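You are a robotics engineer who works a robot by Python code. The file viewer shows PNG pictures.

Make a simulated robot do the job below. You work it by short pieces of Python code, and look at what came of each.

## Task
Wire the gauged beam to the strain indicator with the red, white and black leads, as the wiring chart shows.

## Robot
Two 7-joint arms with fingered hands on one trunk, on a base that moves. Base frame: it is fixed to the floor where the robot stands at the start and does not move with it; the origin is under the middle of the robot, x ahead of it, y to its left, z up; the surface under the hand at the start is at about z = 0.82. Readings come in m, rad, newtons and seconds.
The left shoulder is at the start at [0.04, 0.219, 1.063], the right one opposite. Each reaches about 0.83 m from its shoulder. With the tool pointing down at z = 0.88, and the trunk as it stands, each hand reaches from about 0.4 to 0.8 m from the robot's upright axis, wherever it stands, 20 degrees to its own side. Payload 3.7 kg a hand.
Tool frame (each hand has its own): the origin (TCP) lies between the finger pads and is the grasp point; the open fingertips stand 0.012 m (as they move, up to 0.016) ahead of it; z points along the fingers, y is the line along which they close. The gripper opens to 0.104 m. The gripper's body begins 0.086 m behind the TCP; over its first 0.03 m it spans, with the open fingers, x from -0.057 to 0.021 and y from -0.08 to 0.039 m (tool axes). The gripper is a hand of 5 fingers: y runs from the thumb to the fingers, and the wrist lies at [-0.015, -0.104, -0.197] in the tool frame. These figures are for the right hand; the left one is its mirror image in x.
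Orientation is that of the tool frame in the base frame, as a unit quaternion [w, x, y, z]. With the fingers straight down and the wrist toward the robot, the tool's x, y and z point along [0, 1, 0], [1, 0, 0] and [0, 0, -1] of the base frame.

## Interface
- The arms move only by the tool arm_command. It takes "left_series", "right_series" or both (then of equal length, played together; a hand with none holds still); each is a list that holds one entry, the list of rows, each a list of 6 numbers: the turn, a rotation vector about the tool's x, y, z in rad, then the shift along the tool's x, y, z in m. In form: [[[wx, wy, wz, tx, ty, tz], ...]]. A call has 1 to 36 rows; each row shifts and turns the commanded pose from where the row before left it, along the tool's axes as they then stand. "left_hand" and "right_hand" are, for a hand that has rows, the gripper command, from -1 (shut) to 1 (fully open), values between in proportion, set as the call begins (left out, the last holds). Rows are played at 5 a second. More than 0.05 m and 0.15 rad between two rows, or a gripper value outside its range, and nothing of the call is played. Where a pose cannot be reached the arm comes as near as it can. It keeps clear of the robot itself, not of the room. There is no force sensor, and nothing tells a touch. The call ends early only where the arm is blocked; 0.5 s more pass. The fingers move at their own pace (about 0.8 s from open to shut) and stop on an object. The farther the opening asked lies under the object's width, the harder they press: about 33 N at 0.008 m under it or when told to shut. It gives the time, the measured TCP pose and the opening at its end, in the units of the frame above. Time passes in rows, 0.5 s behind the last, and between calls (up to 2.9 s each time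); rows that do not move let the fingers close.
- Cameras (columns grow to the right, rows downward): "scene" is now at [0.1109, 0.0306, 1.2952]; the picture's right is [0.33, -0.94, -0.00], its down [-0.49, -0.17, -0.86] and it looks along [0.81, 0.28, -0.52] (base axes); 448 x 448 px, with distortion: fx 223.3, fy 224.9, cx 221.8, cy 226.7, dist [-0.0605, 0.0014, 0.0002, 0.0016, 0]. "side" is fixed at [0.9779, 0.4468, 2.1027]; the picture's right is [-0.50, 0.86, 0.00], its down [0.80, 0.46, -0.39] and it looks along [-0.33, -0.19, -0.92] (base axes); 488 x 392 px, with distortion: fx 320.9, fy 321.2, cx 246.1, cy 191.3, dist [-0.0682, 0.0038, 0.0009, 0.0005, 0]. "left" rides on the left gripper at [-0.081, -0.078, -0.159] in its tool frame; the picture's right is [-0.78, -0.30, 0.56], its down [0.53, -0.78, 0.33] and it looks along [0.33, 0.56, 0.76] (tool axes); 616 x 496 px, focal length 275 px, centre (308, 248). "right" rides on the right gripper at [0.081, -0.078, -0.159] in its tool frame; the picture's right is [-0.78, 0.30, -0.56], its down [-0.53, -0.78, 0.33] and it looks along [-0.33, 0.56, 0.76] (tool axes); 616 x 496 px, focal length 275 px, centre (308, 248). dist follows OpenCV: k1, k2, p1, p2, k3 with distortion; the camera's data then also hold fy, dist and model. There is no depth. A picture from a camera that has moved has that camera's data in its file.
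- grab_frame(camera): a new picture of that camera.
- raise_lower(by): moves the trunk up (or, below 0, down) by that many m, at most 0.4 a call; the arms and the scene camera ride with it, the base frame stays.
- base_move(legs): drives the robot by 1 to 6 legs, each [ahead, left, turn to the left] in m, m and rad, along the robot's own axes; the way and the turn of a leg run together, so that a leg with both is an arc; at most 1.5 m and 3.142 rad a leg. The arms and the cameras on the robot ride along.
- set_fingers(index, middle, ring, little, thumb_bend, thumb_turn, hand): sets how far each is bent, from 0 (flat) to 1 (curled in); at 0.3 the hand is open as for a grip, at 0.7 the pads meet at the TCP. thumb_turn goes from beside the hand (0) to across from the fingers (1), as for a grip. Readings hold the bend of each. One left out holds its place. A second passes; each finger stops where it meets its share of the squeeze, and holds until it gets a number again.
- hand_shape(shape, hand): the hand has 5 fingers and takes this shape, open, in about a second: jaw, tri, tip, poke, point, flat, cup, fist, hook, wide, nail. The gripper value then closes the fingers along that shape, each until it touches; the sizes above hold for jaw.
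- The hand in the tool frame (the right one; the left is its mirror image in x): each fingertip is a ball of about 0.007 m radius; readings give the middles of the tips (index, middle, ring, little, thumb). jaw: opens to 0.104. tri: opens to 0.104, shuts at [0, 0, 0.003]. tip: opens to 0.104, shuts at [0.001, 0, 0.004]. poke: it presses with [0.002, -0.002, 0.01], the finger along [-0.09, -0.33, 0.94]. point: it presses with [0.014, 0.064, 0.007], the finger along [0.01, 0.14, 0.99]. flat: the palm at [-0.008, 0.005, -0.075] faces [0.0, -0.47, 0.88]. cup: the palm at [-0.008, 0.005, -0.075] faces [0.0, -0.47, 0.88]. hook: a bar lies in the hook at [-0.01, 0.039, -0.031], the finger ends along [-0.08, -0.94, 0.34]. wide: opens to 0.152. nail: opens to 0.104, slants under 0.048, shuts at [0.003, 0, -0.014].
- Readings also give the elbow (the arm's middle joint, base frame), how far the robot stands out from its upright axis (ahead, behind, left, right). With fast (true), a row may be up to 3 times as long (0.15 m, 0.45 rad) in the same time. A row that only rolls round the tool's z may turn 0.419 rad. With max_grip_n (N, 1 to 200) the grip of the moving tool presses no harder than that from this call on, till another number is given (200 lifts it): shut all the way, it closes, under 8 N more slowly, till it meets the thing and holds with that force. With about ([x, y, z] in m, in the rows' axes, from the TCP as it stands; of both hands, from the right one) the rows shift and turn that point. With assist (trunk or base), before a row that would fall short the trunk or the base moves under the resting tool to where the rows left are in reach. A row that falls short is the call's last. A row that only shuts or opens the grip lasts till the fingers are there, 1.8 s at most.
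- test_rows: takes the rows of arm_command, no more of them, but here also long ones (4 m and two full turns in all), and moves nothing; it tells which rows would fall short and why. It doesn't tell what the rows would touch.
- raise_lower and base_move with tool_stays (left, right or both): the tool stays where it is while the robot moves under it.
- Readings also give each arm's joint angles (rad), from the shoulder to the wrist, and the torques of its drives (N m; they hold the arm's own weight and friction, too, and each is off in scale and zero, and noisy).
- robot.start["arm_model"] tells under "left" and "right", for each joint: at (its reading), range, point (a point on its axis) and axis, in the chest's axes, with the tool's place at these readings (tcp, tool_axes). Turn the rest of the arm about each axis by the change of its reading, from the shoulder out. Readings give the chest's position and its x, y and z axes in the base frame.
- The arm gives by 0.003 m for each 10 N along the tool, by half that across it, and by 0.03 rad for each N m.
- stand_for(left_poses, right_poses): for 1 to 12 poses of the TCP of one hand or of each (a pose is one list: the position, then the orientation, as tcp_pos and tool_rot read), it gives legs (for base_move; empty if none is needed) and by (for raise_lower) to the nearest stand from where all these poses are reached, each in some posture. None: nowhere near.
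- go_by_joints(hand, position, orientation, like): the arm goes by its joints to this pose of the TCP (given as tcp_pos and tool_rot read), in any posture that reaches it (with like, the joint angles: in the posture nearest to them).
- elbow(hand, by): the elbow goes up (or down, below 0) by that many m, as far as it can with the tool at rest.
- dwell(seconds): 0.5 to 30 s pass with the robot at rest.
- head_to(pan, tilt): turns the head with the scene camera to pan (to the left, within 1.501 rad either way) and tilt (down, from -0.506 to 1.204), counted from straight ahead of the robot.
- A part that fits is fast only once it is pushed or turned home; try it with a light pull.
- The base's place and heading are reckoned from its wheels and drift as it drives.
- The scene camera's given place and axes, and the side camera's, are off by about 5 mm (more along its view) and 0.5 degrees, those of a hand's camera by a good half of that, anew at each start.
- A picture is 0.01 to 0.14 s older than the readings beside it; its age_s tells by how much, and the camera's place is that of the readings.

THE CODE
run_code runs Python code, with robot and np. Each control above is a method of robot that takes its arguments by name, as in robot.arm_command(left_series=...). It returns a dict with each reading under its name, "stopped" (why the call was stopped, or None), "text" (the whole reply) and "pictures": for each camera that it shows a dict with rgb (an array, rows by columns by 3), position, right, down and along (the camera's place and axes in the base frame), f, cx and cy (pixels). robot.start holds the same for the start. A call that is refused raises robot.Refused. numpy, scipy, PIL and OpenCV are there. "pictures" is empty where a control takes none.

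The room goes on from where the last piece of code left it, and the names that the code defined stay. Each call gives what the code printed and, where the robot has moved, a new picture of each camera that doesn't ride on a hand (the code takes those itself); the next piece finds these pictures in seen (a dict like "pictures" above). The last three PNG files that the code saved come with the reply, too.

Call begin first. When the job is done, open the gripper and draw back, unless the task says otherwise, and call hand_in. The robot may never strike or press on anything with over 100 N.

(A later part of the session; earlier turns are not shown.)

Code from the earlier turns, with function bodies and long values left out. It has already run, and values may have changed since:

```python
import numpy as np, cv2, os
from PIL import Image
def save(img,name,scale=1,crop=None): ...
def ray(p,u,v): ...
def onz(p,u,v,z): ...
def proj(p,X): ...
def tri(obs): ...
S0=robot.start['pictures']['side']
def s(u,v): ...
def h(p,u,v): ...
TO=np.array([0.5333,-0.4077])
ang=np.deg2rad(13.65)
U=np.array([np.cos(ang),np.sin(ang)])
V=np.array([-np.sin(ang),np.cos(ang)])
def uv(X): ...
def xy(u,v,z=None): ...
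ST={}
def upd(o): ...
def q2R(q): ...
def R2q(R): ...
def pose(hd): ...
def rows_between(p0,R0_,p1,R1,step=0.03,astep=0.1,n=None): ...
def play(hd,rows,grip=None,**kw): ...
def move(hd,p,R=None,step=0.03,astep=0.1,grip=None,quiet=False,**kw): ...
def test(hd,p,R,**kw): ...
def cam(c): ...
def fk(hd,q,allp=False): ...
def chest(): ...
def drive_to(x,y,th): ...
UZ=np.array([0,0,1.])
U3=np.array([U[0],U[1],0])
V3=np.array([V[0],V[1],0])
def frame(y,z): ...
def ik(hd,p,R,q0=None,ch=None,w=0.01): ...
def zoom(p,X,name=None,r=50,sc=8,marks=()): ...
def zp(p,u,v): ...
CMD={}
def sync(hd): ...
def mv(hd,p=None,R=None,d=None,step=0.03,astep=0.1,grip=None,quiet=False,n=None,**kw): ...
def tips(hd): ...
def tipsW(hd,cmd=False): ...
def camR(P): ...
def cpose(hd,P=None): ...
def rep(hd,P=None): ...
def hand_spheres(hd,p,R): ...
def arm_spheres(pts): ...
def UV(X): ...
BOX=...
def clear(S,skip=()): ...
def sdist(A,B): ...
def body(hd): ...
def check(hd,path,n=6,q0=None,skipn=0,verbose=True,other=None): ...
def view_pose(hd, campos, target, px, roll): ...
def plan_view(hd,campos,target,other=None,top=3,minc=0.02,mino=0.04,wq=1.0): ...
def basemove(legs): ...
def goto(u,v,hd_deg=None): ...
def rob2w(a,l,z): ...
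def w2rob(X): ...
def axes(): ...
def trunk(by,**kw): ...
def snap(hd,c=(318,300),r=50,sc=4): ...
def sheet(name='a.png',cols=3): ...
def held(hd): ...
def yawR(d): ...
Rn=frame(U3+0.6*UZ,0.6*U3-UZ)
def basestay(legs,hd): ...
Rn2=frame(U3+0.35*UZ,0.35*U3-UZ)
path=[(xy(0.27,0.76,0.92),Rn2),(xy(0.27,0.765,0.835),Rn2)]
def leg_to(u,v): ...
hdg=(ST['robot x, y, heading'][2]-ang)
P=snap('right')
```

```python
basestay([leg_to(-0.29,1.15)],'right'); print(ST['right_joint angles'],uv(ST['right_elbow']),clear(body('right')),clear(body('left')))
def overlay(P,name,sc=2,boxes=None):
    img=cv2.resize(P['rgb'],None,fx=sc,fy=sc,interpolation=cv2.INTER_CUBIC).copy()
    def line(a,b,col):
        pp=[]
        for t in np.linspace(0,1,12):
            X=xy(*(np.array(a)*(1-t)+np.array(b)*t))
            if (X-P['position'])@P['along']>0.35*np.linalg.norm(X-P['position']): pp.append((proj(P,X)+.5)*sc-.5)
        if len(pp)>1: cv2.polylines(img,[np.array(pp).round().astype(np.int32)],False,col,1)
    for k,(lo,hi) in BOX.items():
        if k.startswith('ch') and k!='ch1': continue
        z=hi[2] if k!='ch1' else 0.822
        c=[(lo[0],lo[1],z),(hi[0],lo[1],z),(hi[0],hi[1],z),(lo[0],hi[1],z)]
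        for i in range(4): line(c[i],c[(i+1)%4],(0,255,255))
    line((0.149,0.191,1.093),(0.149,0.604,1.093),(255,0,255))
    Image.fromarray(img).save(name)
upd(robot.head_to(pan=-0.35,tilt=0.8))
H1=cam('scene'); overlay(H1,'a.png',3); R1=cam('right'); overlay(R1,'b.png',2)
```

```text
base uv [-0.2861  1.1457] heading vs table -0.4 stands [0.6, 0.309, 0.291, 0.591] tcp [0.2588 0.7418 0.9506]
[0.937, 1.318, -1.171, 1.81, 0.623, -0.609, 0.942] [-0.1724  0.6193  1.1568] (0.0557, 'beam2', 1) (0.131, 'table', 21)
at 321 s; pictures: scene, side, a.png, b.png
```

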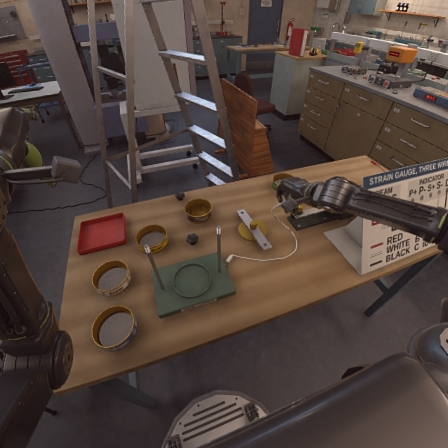

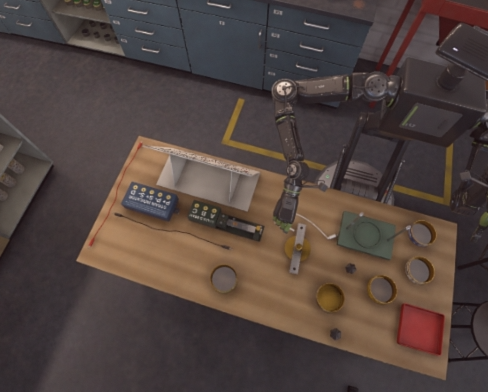

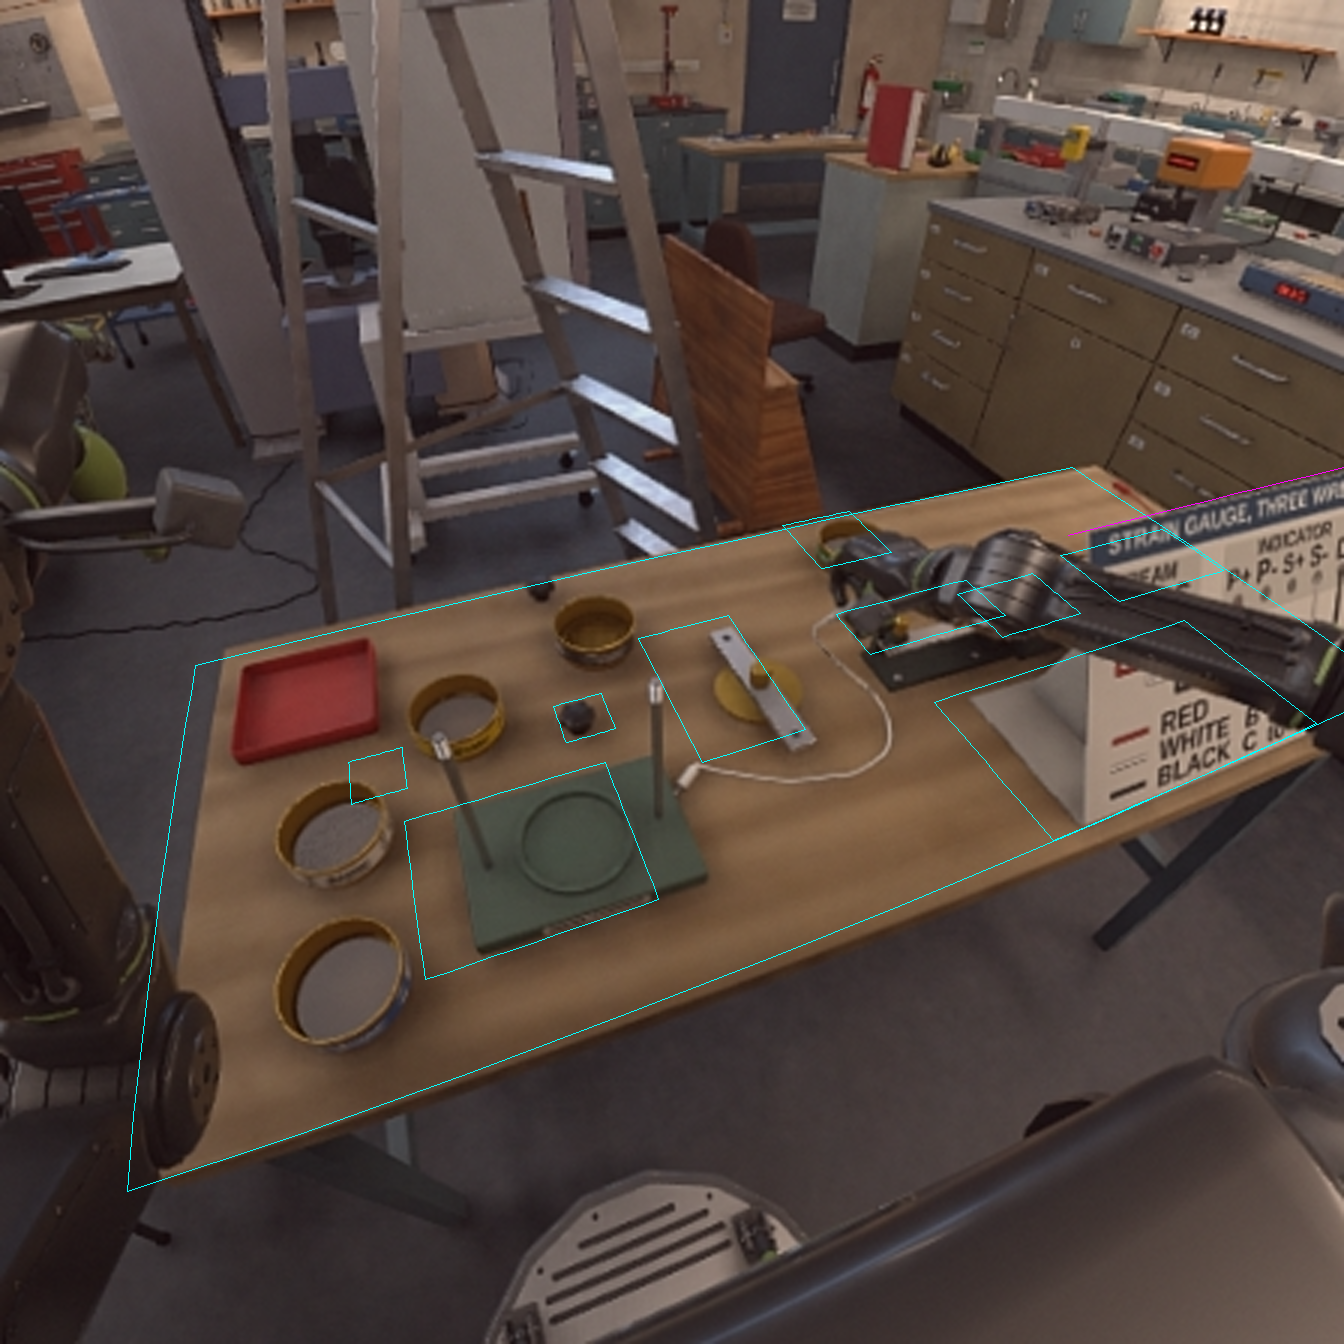

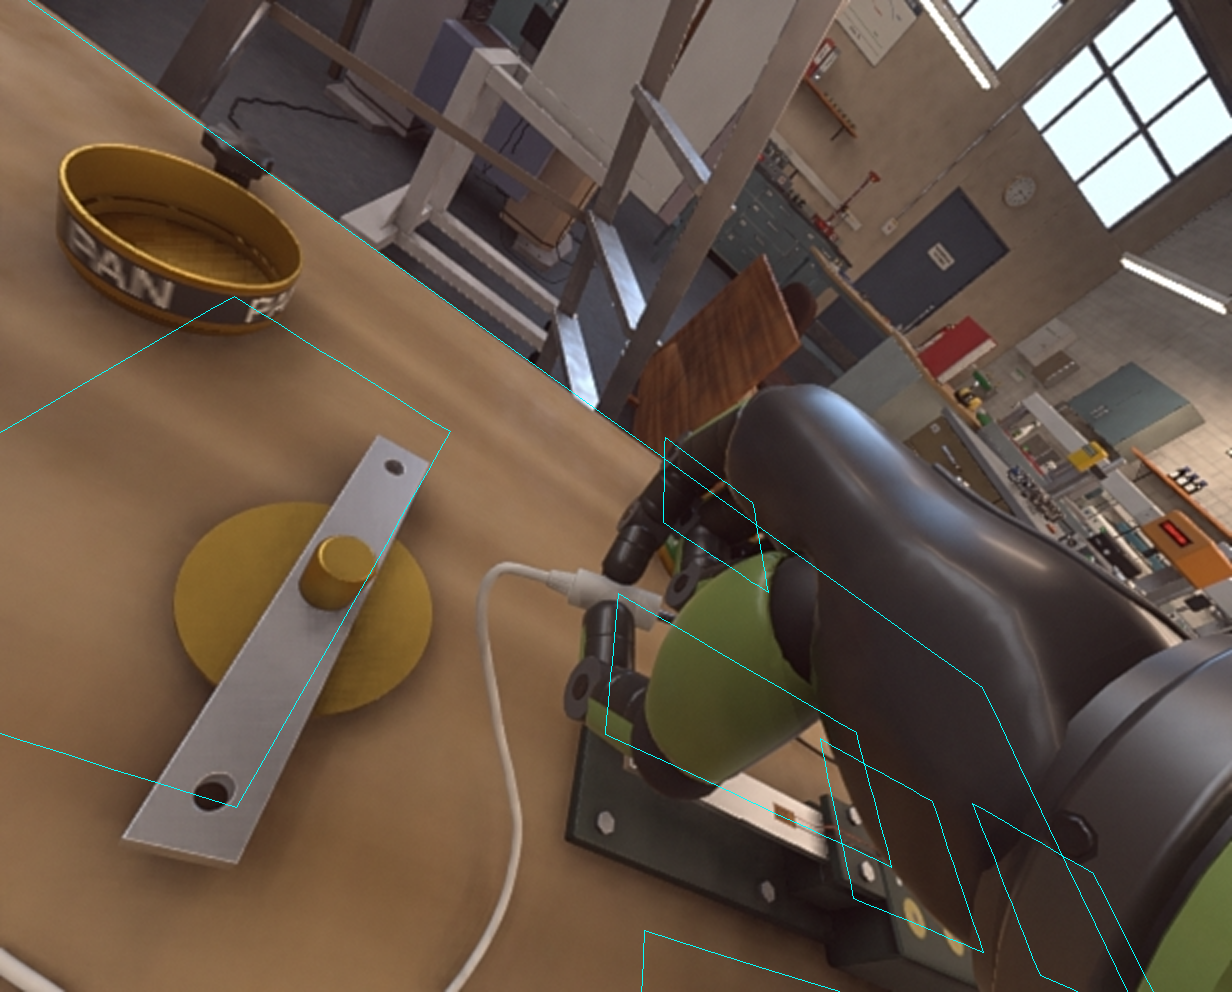

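```python
TO0=TO.copy(); ang0=ang
def s3(u,v,z): X=onz(S0,(u+.5)/3-.5,(v+.5)/3-.5,z); d=X[:2]-TO0; return np.array([d@[np.cos(ang0),np.sin(ang0)],d@[-np.sin(ang0),np.cos(ang0)],z])
for n,a in dict(clamp=(897,742,0.86),clampn=(905,672,0.84),clampf=(882,822,0.84),sieve=(672,836,0.855),pan=(990,892,0.855),beamend=(793,677,0.83),beamend2=(783,723,0.83),rod1=(1042,686,0.84),rod2=(1165,720,0.84),plate=(1032,635,0.84),plate2=(1172,776,0.84),i1=(394,545,0.868),i2=(535,581,0.868),i3=(510,660,0.868),i4=(364,610,0.868),b1=(579,601,0.868),b2=(567,652,0.868),b3=(664,622,0.868),knob=(1007,1002,0.84),ch=(743,633,0.82)).items(): print(n,s3(*a))
BOX.update(clamp=([0.17,0.79,0.82],[0.375,0.90,0.87]),pan=([0.42,0.93,0.82],[0.53,1.04,0.86]),plate=([0.07,1.0,0.82],[0.23,1.22,0.85]))
TO=TO-0.028*V
print(uv(CMD['right'][0]))
path=[(xy(0.40,0.76,0.95),Rn),(xy(0.50,0.755,0.90),Rn),(xy(0.50,0.755,0.85),Rn)]
res=check('right',path); print(test('right',*path[-1]))
```

```text
clamp [0.3035 0.8426 0.86  ]
clampn [0.2006 0.833  0.84  ]
clampf [0.4058 0.8497 0.84  ]
sieve [0.5012 0.597  0.855 ]
pan [0.4547 0.9983 0.855 ]
beamend [0.2479 0.6876 0.83  ]
beamend2 [0.3138 0.6918 0.83  ]
rod1 [0.1669 1.0179 0.84  ]
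rod2 [0.1668 1.1887 0.84  ]
plate [0.0979 0.9918 0.84  ]
plate2 [0.2405 1.2076 0.84  ]
i1 [0.2343 0.0942 0.868 ]
i2 [0.2284 0.3083 0.868 ]
i3 [0.3455 0.3175 0.868 ]
i4 [0.337 0.095 0.868]
b1 [0.2388 0.3776 0.868 ]
b2 [0.3127 0.3875 0.868 ]
b3 [0.2345 0.4996 0.868 ]
knob [0.5741 1.0477 0.84  ]
ch [0.2028 0.6027 0.82  ]
[0.2588 0.7698 0.9506]
  leg: clear (0.0666, 'ch4', 26) other 0.318 ikerr 0.0000 margin 0.80 q [ 0.9   0.89 -0.92  1.2   0.7  -0.37  0.5 ]
  leg: clear (0.0621, 'table', 1) other 0.310 ikerr 0.0203 margin 0.10 q [ 1.16  0.33 -0.16  0.13  1.42 -0.3  -1.25]
  leg: clear (0.0121, 'table', 1) other 0.310 ikerr 0.0383 margin 0.10 q [ 1.09  0.3   0.1   0.13  1.43 -0.26 -1.51]
right hand would fall short: row 11, 12 (row 11: the arm is stretched; short by 0.017 m and 0.017 rad; the last pose is in reach with the trunk moved by -0.15 m; with assist the robot looks for a place from which the rows are in reach)
right fingertips at the last pose, as now bent (base frame): [[0.847, 0.421, 0.866], [0.819, 0.402, 0.898], [0.818, 0.384, 0.903], [0.817, 0.372, 0.907], [0.829, 0.416, 0.857]]
at 323 s; pictures: scene, side
```

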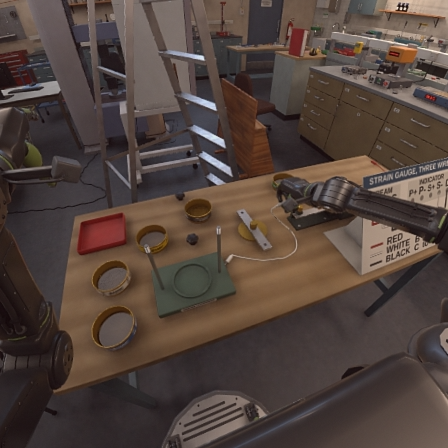

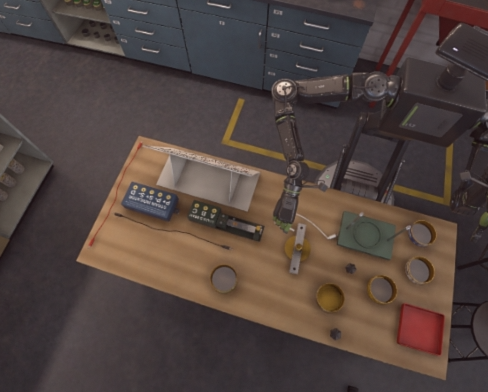

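```python
BOX['clamp']=([0.195,0.785,0.82],[0.41,0.90,0.87]); BOX['sieve']=([0.445,0.54,0.82],[0.557,0.653,0.86]); BOX['ind']=([0.228,0.094,0.82],[0.345,0.317,0.868])
BOX['rod1']=([0.15,1.0,0.82],[0.185,1.035,1.02]); BOX['rod2']=([0.15,1.17,0.82],[0.185,1.205,1.02])
ims=[]
mv('right',xy(0.40,0.765,0.95),Rn,step=0.012,astep=0.05); snap('right'); print(ST['right_joint angles'],clear(body('right')))
basestay([leg_to(-0.215,1.14)],'right'); print(ST['right_joint angles'],clear(body('right')),clear(body('left')))
path=[(xy(0.49,0.75,0.92),Rn),(xy(0.50,0.745,0.84),Rn2)]
res=check('right',path); print(test('right',*path[-1]))
mv('right',*path[0],step=0.01); P=snap('right'); print(ST['right_joint angles'],clear(body('right')))
sheet(); save(P,'b.png',1.5); save(cam('side'),'c.png',4,(200,140,400,320))
```

```text
right cmd [0.7481 0.4029 0.95  ] err mm [-2.2 -0.3  1. ] deg [-0.2 -0.1 -0.1] w 0.0047
   cam-derived err [-1.9  1.5  1.1] [-0.13 -0.19 -0.08] tips [[3.7, 7.7, -12.4], [2.9, -13.3, -14.7]] bend [0.75, 0.99, 1.0, 1.0, 0.5, 1.0] tq [17.02, 3.47, 4.85, 1.84]
[1.026, 0.953, -1.14, 1.26, 0.572, -0.358, 0.771] (0.0648, 'clamp', 1)
base uv [-0.22    1.1396] heading vs table -0.8 stands [0.652, 0.314, 0.291, 0.568] tcp [0.3991 0.7693 0.9512]
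[0.787, 1.1, -0.969, 1.656, 0.293, -0.527, 1.045] (0.0361, 'ch4', 25) (0.1201, 'rod2', 21)
  leg: clear (0.0339, 'ch4', 24) other 0.318 ikerr 0.0000 margin 0.94 q [ 0.92  0.8  -0.95  1.11  0.6  -0.34  0.56]
  leg: clear (0.0045, 'table', 1) other 0.318 ikerr 0.0000 margin 0.63 q [ 0.96  0.57 -0.86  0.67  1.07 -0.4  -0.09]
every row is in reach
right fingertips at the last pose, as now bent (base frame): [[0.853, 0.412, 0.854], [0.832, 0.394, 0.892], [0.832, 0.377, 0.898], [0.832, 0.364, 0.902], [0.833, 0.406, 0.849]]
right cmd [0.8391 0.4095 0.92  ] err mm [ 2.1 -0.2 -1.2] deg [ 0.   0.2 -0.2] w 0.0047
   cam-derived err [ 2.  -0.  -0.2] [ 0.02  0.06 -0.01] tips [[3.7, 7.7, -12.4], [2.9, -13.3, -14.7]] bend [0.75, 0.99, 1.0, 1.0, 0.5, 1.0] tq [17.94, 4.25, 4.3, 2.04]
[1.014, 0.838, -1.147, 1.108, 0.522, -0.295, 0.784] (0.041, 'ch4', 23)
at 333 s; pictures: scene, side, a.png, b.png, c.png
```

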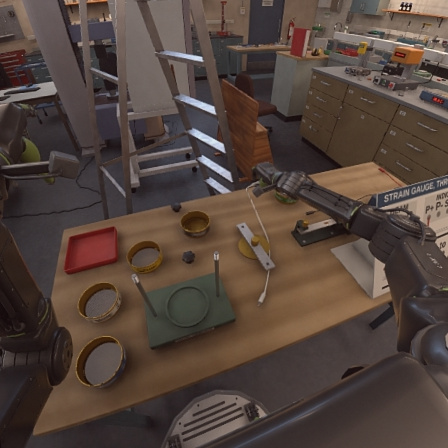

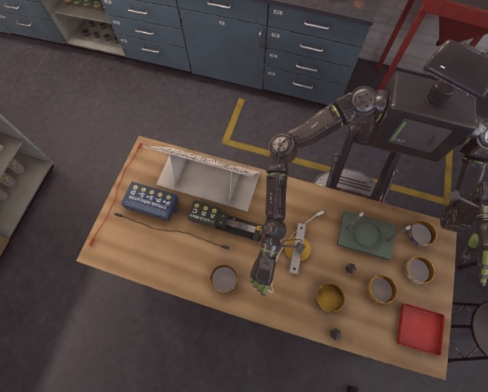

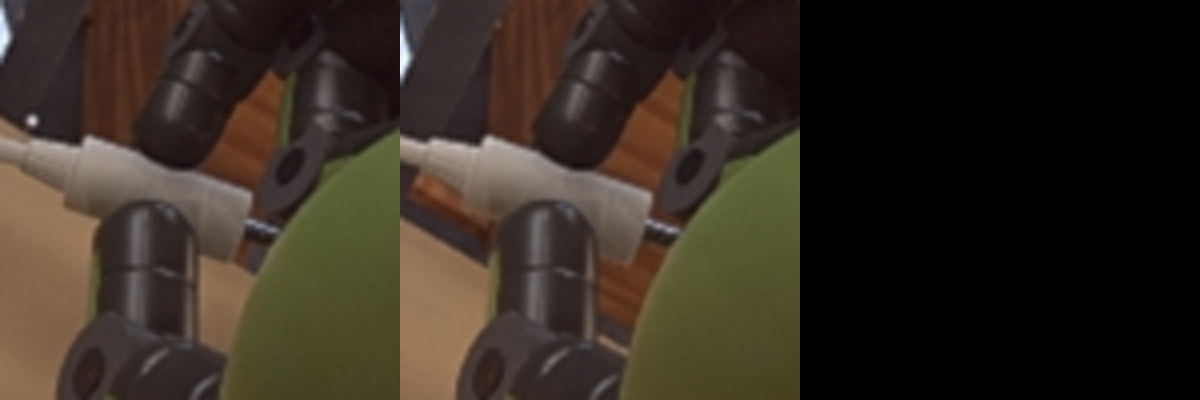

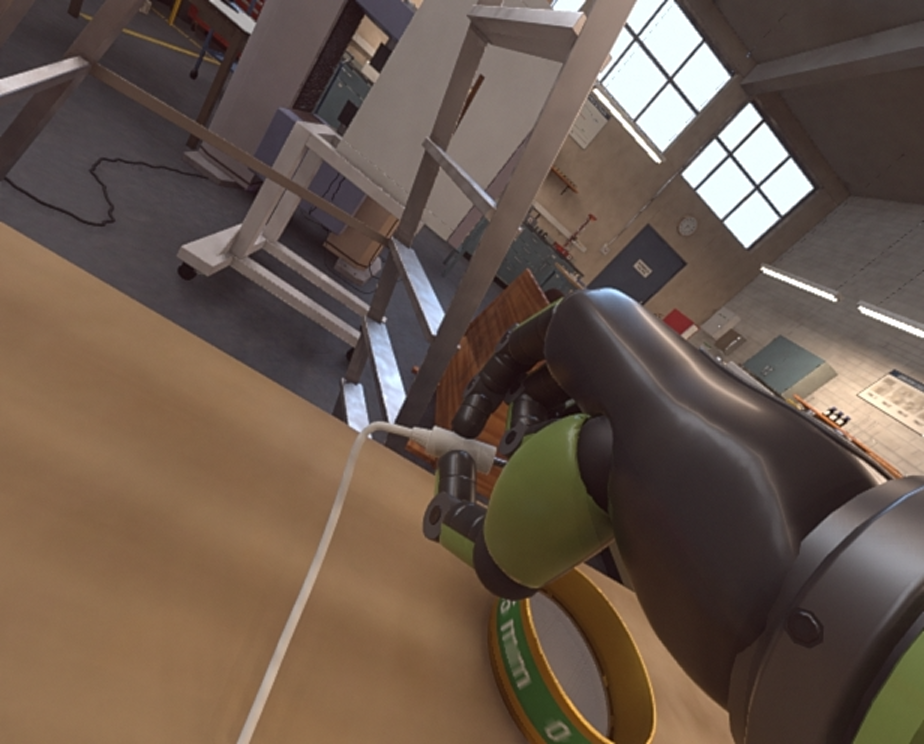

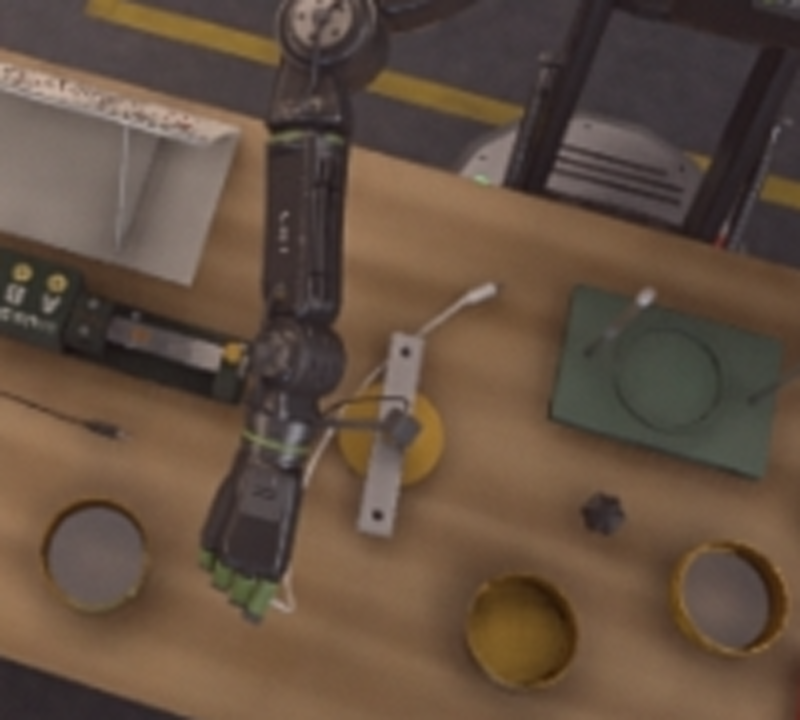

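```python
ims=[]
mv('right',xy(0.50,0.745,0.86),Rn2,step=0.01,astep=0.05); snap('right'); print(ST['right_joint angles'],clear(body('right')))
mv('right',xy(0.50,0.745,0.832),step=0.007); snap('right'); print(ST['right_joint angles'],clear(body('right')))
mv('right',grip=-0.3,n=3); snap('right')
mv('right',d=[0,0,0.05],step=0.01); P=snap('right'); save(P,'b.png',1.5)
mv('right',xy(0.42,0.80,1.0),step=0.02); print(ST['right_joint angles'],clear(body('right')))
basemove([leg_to(-0.42,1.2)]); sync('right')
sheet();  save(cam('side'),'c.png',4,(200,140,400,320))
```

```text
right cmd [0.85  0.407 0.86 ] err mm [ 1.6 -0.5 -3.5] deg [-0.  -0.1  0.2] w 0.0047
   cam-derived err [ 1.7 -0.8 -3.1] [-0.1  -0.12  0.31] tips [[3.7, 7.9, -13.3], [2.9, -13.3, -14.7]] bend [0.75, 0.99, 1.0, 1.0, 0.5, 1.0] tq [20.34, 2.09, 2.71, 0.23]
[1.253, 0.681, -1.677, 0.747, 1.379, -0.201, 0.274] (0.0245, 'table', 1)
right cmd [0.85  0.407 0.832] err mm [ 0.6  0.1 -1.3] deg [ 0.1 -0.   0.1] w 0.0047
   cam-derived err [ 1.5 -0.4 -1.2] [ 0.14 -0.06  0.21] tips [[3.7, 7.9, -13.3], [2.9, -13.3, -14.7]] bend [0.75, 0.99, 1.0, 1.0, 0.5, 1.0] tq [20.3, 2.64, 3.12, -0.95]
[1.18, 0.625, -1.602, 0.642, 1.557, -0.173, 0.035] (-0.0035, 'table', 1)
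right cmd [0.85  0.407 0.832] err mm [ 0.6  0.1 -1.4] deg [-0.  -0.1  0.2] w 0.0356
   cam-derived err [ 1.6 -0.4 -1.2] [ 0.05 -0.07  0.24] tips [[1.9, 25.9, -12.7], [2.4, -26.1, -14.0]] bend [0.66, 0.93, 0.96, 0.96, 0.46, 1.0] tq [20.92, 2.32, 2.41, 0.07]
right cmd [0.85  0.407 0.882] err mm [ 0.3 -1.   0.5] deg [-0.  -0.1  0.2] w 0.0356
   cam-derived err [ 1.6  0.1 -0.7] [-0.03 -0.18  0.16] tips [[1.9, 25.9, -12.7], [2.4, -26.1, -14.0]] bend [0.66, 0.93, 0.95, 0.96, 0.46, 1.0] tq [20.49, 2.65, 3.23, -0.06]
right cmd [0.7593 0.4416 1.    ] err mm [ 1.1  0.1 -2. ] deg [-0.  -0.1  0.2] w 0.0361
[1.461, 1.038, -1.573, 1.578, 0.794, -0.695, 0.906] (0.0621, 'ch4', 23)
base uv [-0.4167  1.2015] heading vs table -0.6 stands [0.693, 0.316, 0.29, 0.548]
at 348 s; pictures: scene, side, b.png, a.png, c.png
```

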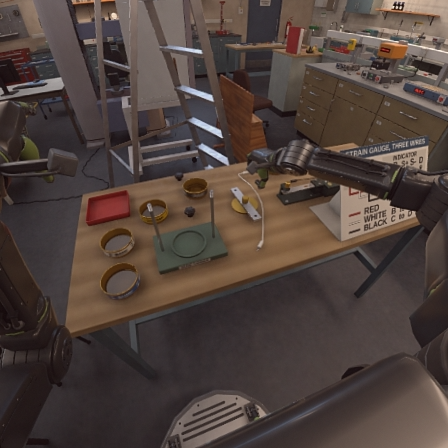

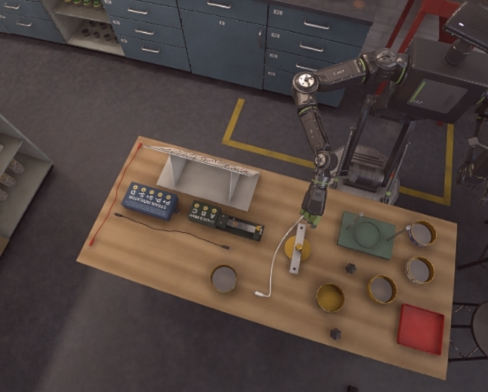

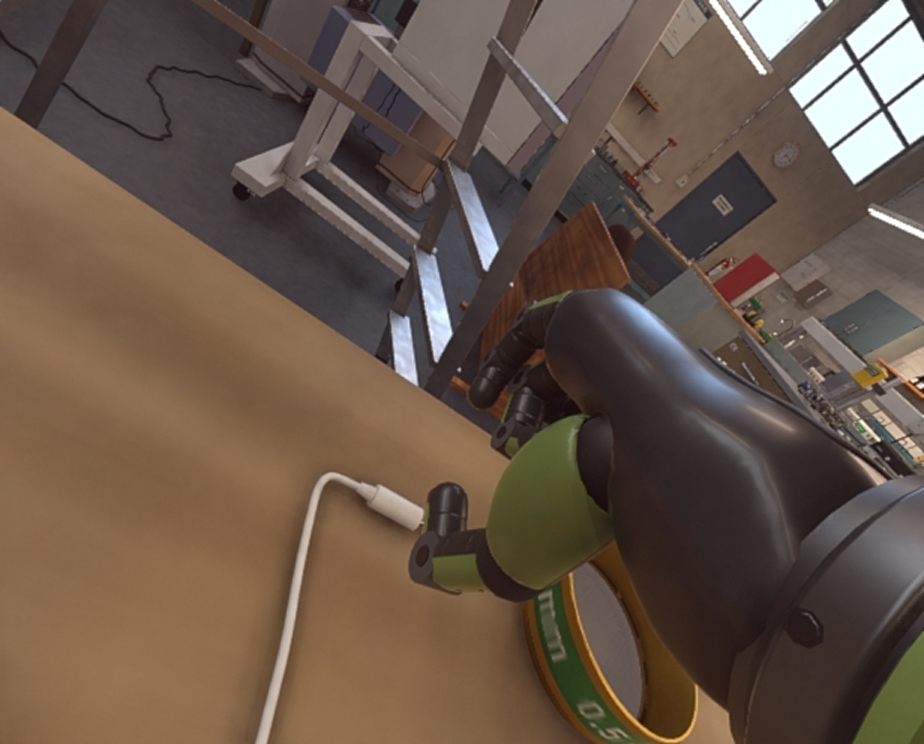

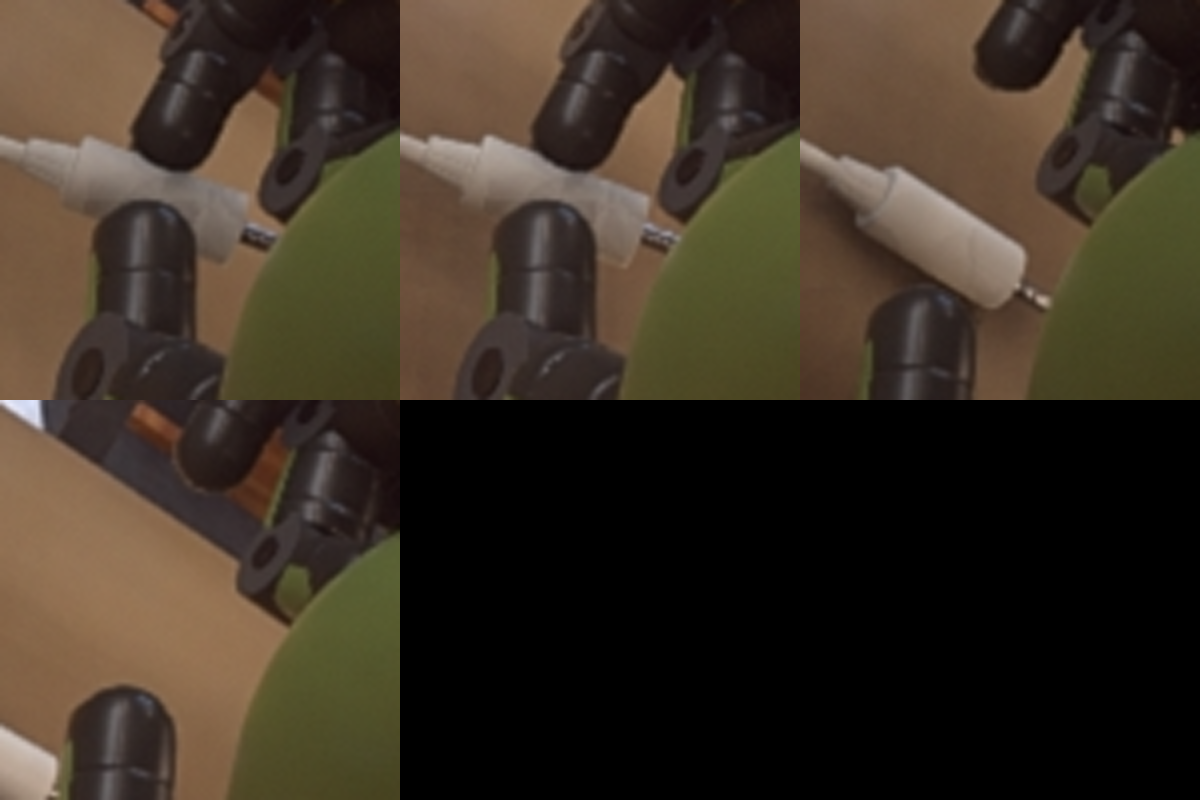

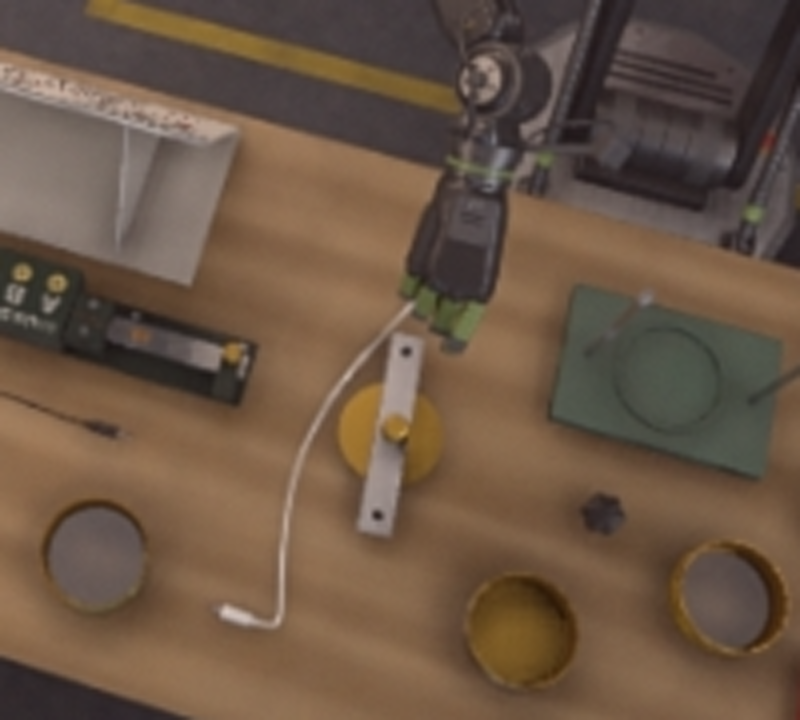

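```python
basemove([leg_to(-0.60,1.15)]); sync('right'); sync('left')
F,Lf=axes(); Rc=frame(F+1.2*UZ,1.2*F-UZ)
mv('right',d=[0,0,0.1]); mv('right',rob2w(0.55,-0.17,1.24),Rc)
o=upd(robot.elbow(hand='right',by=-0.3)); print(w2rob(ST['right_elbow']),ST['stands out'],ST['right_joint angles'])
goto(-0.62,0.3,0); goto(-0.62,-0.46,0)
upd(robot.head_to(pan=0.2,tilt=0.75)); H1=cam('scene'); overlay(H1,'a.png',3)
```

```text
base uv [-0.6009  1.1482] heading vs table -1.0 stands [0.692, 0.316, 0.29, 0.549]
right cmd [0.3887 0.3548 1.1003] err mm [0.9 1.6 1.9] deg [-0.   0.2  0. ] w 0.0361
right cmd [0.2589 0.4938 1.24  ] err mm [-0.5  1.1 -0.6] deg [-0.1  0.  -0.2] w 0.0361
[ 0.2903 -0.2063  0.9978] [0.6, 0.319, 0.291, 0.274] [0.824, -0.035, -0.119, 2.243, -0.106, -1.552, 0.072]
base uv [-0.5984  1.1463] heading vs table -0.0 stands [0.6, 0.319, 0.291, 0.274]
base uv [-0.6199  0.329 ] heading vs table 0.3 stands [0.6, 0.319, 0.291, 0.274]
base uv [-0.6092 -0.4576] heading vs table 0.0 stands [0.6, 0.319, 0.288, 0.277]
at 370 s; pictures: scene, side, a.png
```

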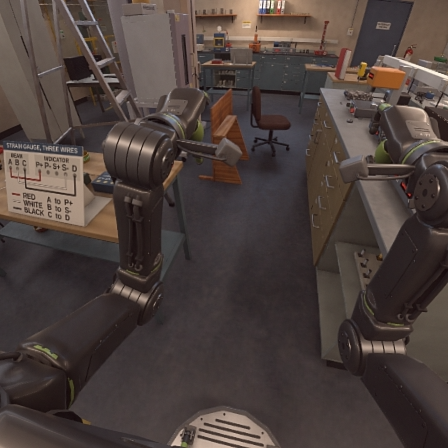

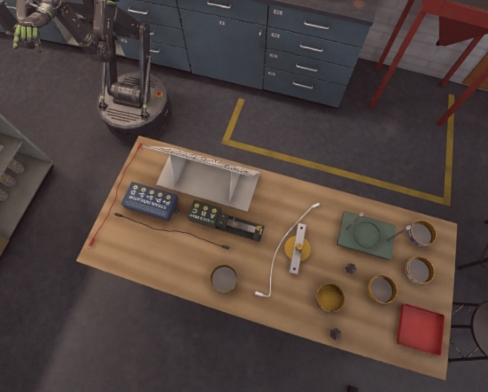

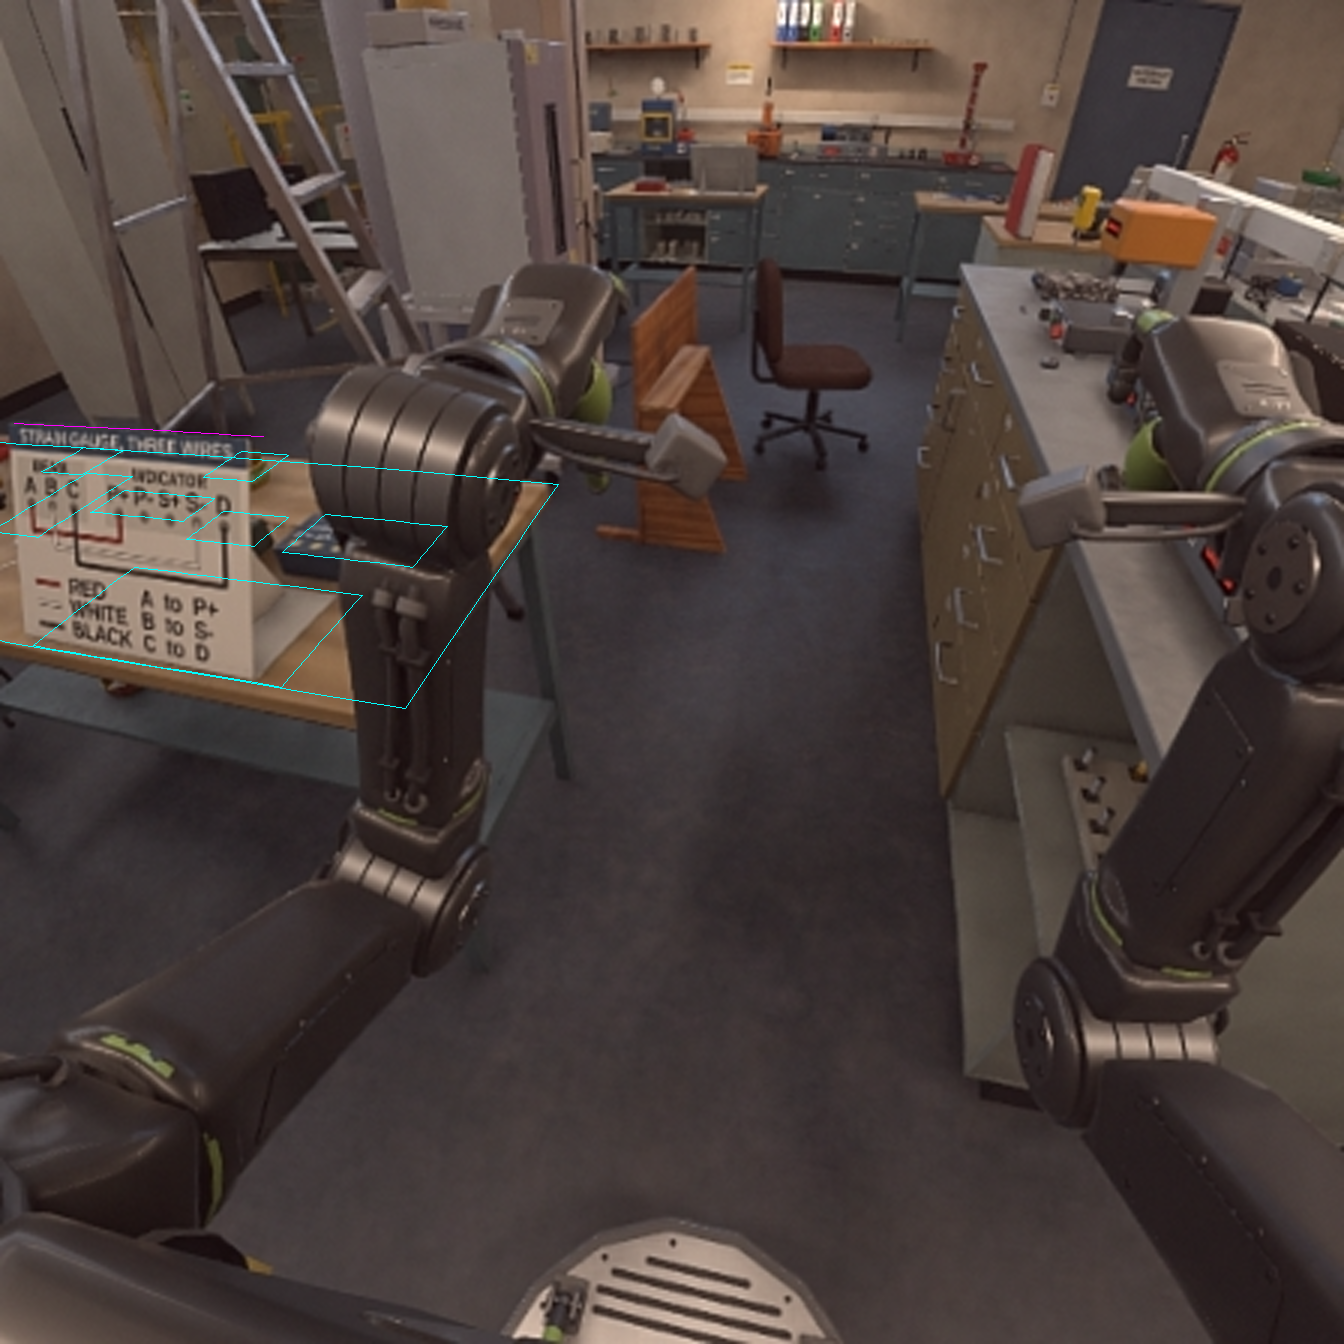

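```python
TO=TO0.copy()
goto(0.2,-0.46,0); goto(1.02,-0.45,0); goto(1.02,-0.45,120)
upd(robot.head_to(pan=0.0,tilt=0.8)); H1=cam('scene'); overlay(H1,'a.png',3)
```

```text
base uv [ 0.1779 -0.4575] heading vs table -0.9 stands [0.598, 0.319, 0.29, 0.275]
base uv [ 0.1769 -0.4644] heading vs table -0.0 stands [0.599, 0.319, 0.29, 0.274]
base uv [ 0.9963 -0.4416] heading vs table -0.1 stands [0.599, 0.318, 0.29, 0.275]
base uv [ 0.9975 -0.4429] heading vs table 121.1 stands [0.6, 0.319, 0.29, 0.274]
base uv [ 1.0178 -0.4511] heading vs table 121.1 stands [0.598, 0.319, 0.289, 0.275]
at 391 s; pictures: scene, side, a.png
```

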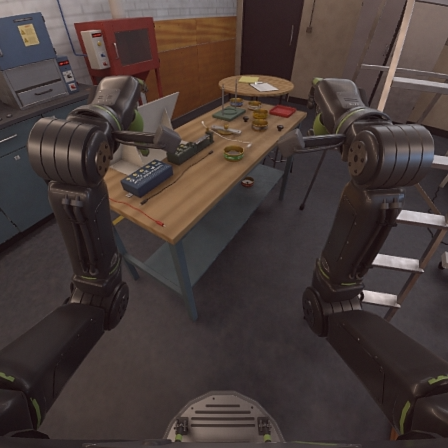

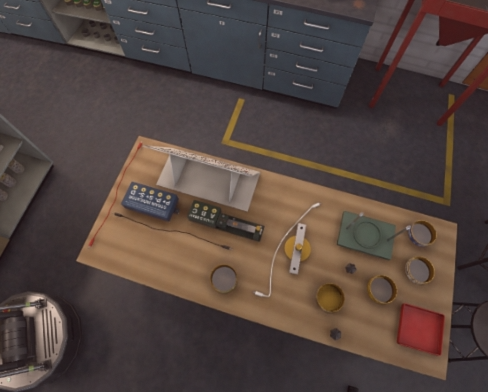

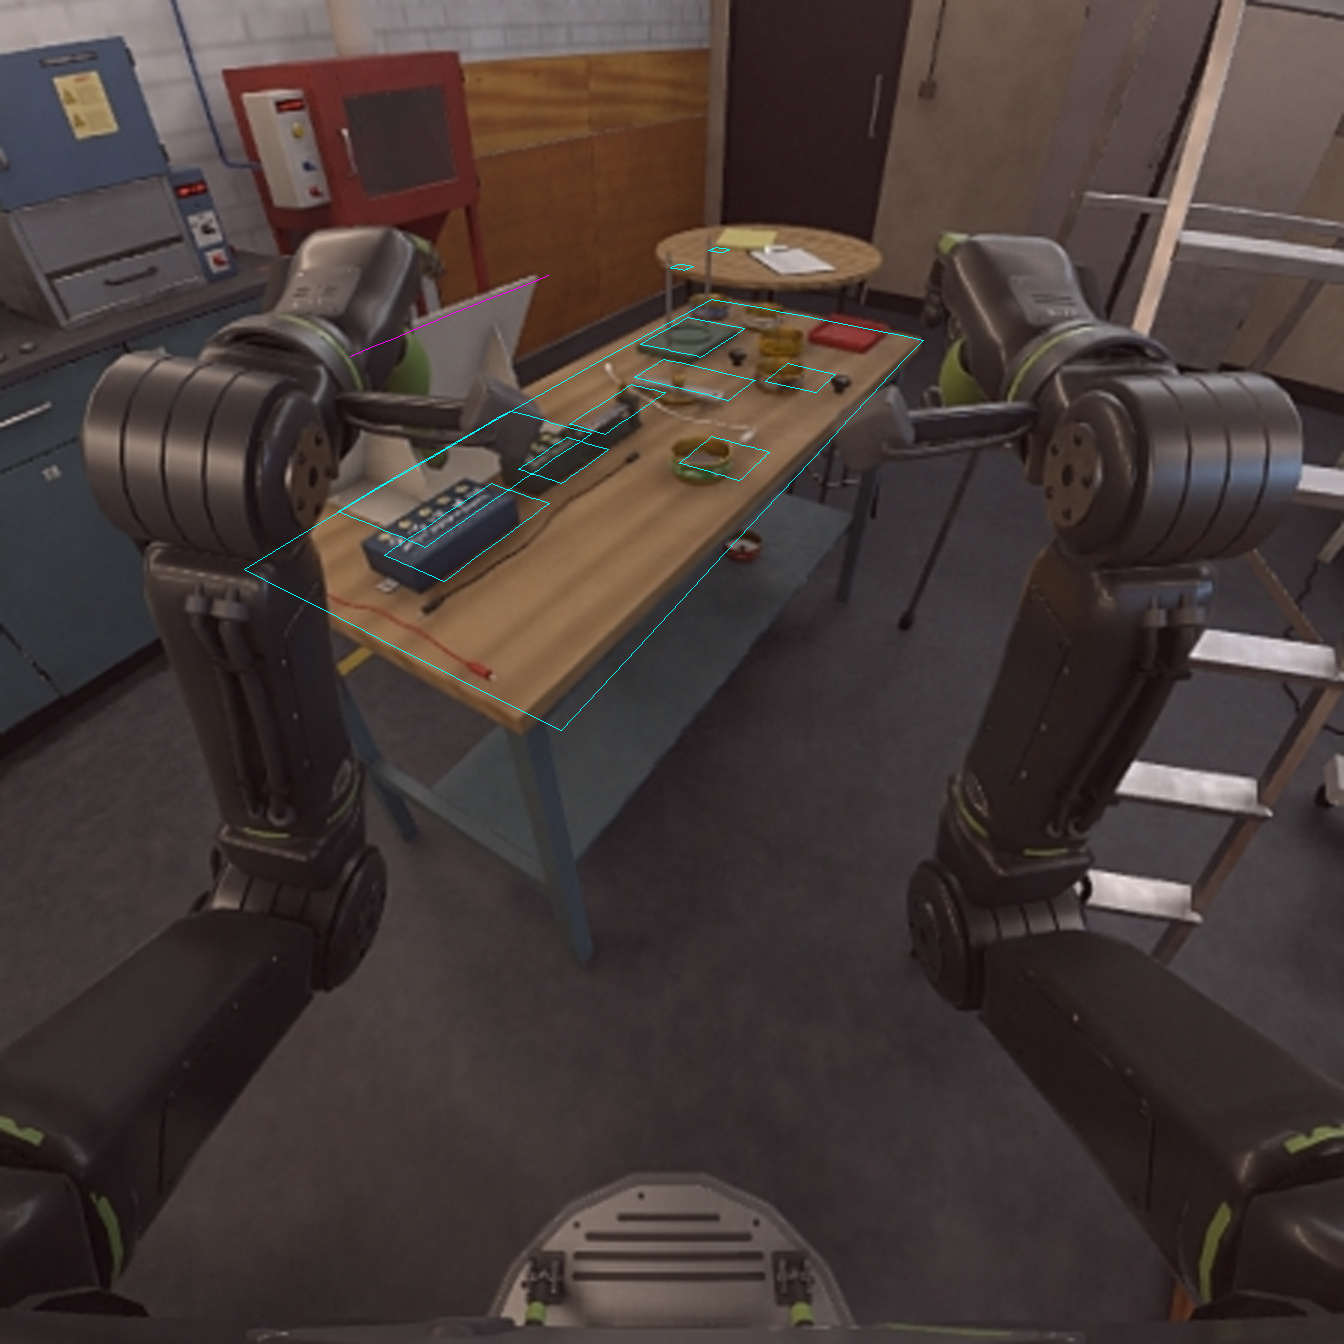

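```python
def setframe(to,a):
    global TO,ang,U,V,U3,V3
    TO=np.array(to,float); ang=float(a); U=np.array([np.cos(ang),np.sin(ang)]); V=np.array([-np.sin(ang),np.cos(ang)]); U3=np.r_[U,0]; V3=np.r_[V,0]
def register(pairs):
    A=np.array([a[:2] for a,b in pairs],float); B=np.array([b[:2] for a,b in pairs],float)
    Ac=A-A.mean(0); Bc=B-B.mean(0); th=np.arctan2((Ac[:,0]*Bc[:,1]-Ac[:,1]*Bc[:,0]).sum(),(Ac*Bc).sum())
    R=np.array([[np.cos(th),-np.sin(th)],[np.sin(th),np.cos(th)]]); to=B.mean(0)-R@A.mean(0)
    print('shift',uv(to),'turn %.2f'%np.rad2deg(th-ang),'res',np.round(B-(A@R.T+to),3).tolist()); setframe(to,th)
def o3(P,u,v,z,sc=3): return onz(P,(u+.5)/sc-.5,(v+.5)/sc-.5,z)
register([((0.605,0),o3(H1,524,708,0.82)),((0.605,1.48),o3(H1,911,336,0.82)),((0.149,0.604),o3(H1,538,276,1.093)),((0.501,0.597),o3(H1,702,452,0.855)),((0.337,0.095),o3(H1,408,563,0.868))])
print('robot',uv(ST['robot x, y, heading'][:2]),np.rad2deg(ST['robot x, y, heading'][2]-ang))
print('leg',uv(o3(H1,582,962,0)),'ladder back foot',uv(o3(H1,905,627,0)))
R1=cam('right'); save(R1,'a.png',2); L1=cam('left'); save(L1,'b.png',2)
upd(robot.head_to(pan=-0.6,tilt=0.9)); H2=cam('scene'); save(H2,'c.png',2)
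```

```text
shift [-0.0511  0.0086] turn -0.89 res [[-0.008, 0.004], [-0.007, 0.009], [0.034, -0.011], [-0.005, 0.002], [-0.014, -0.004]]
robot [ 1.0759 -0.443 ] 121.9403904035072
leg [0.5775 0.0191 0.    ] ladder back foot [0.8157 1.4128 0.    ]
at 396 s; pictures: scene, side, a.png, b.png, c.png
```

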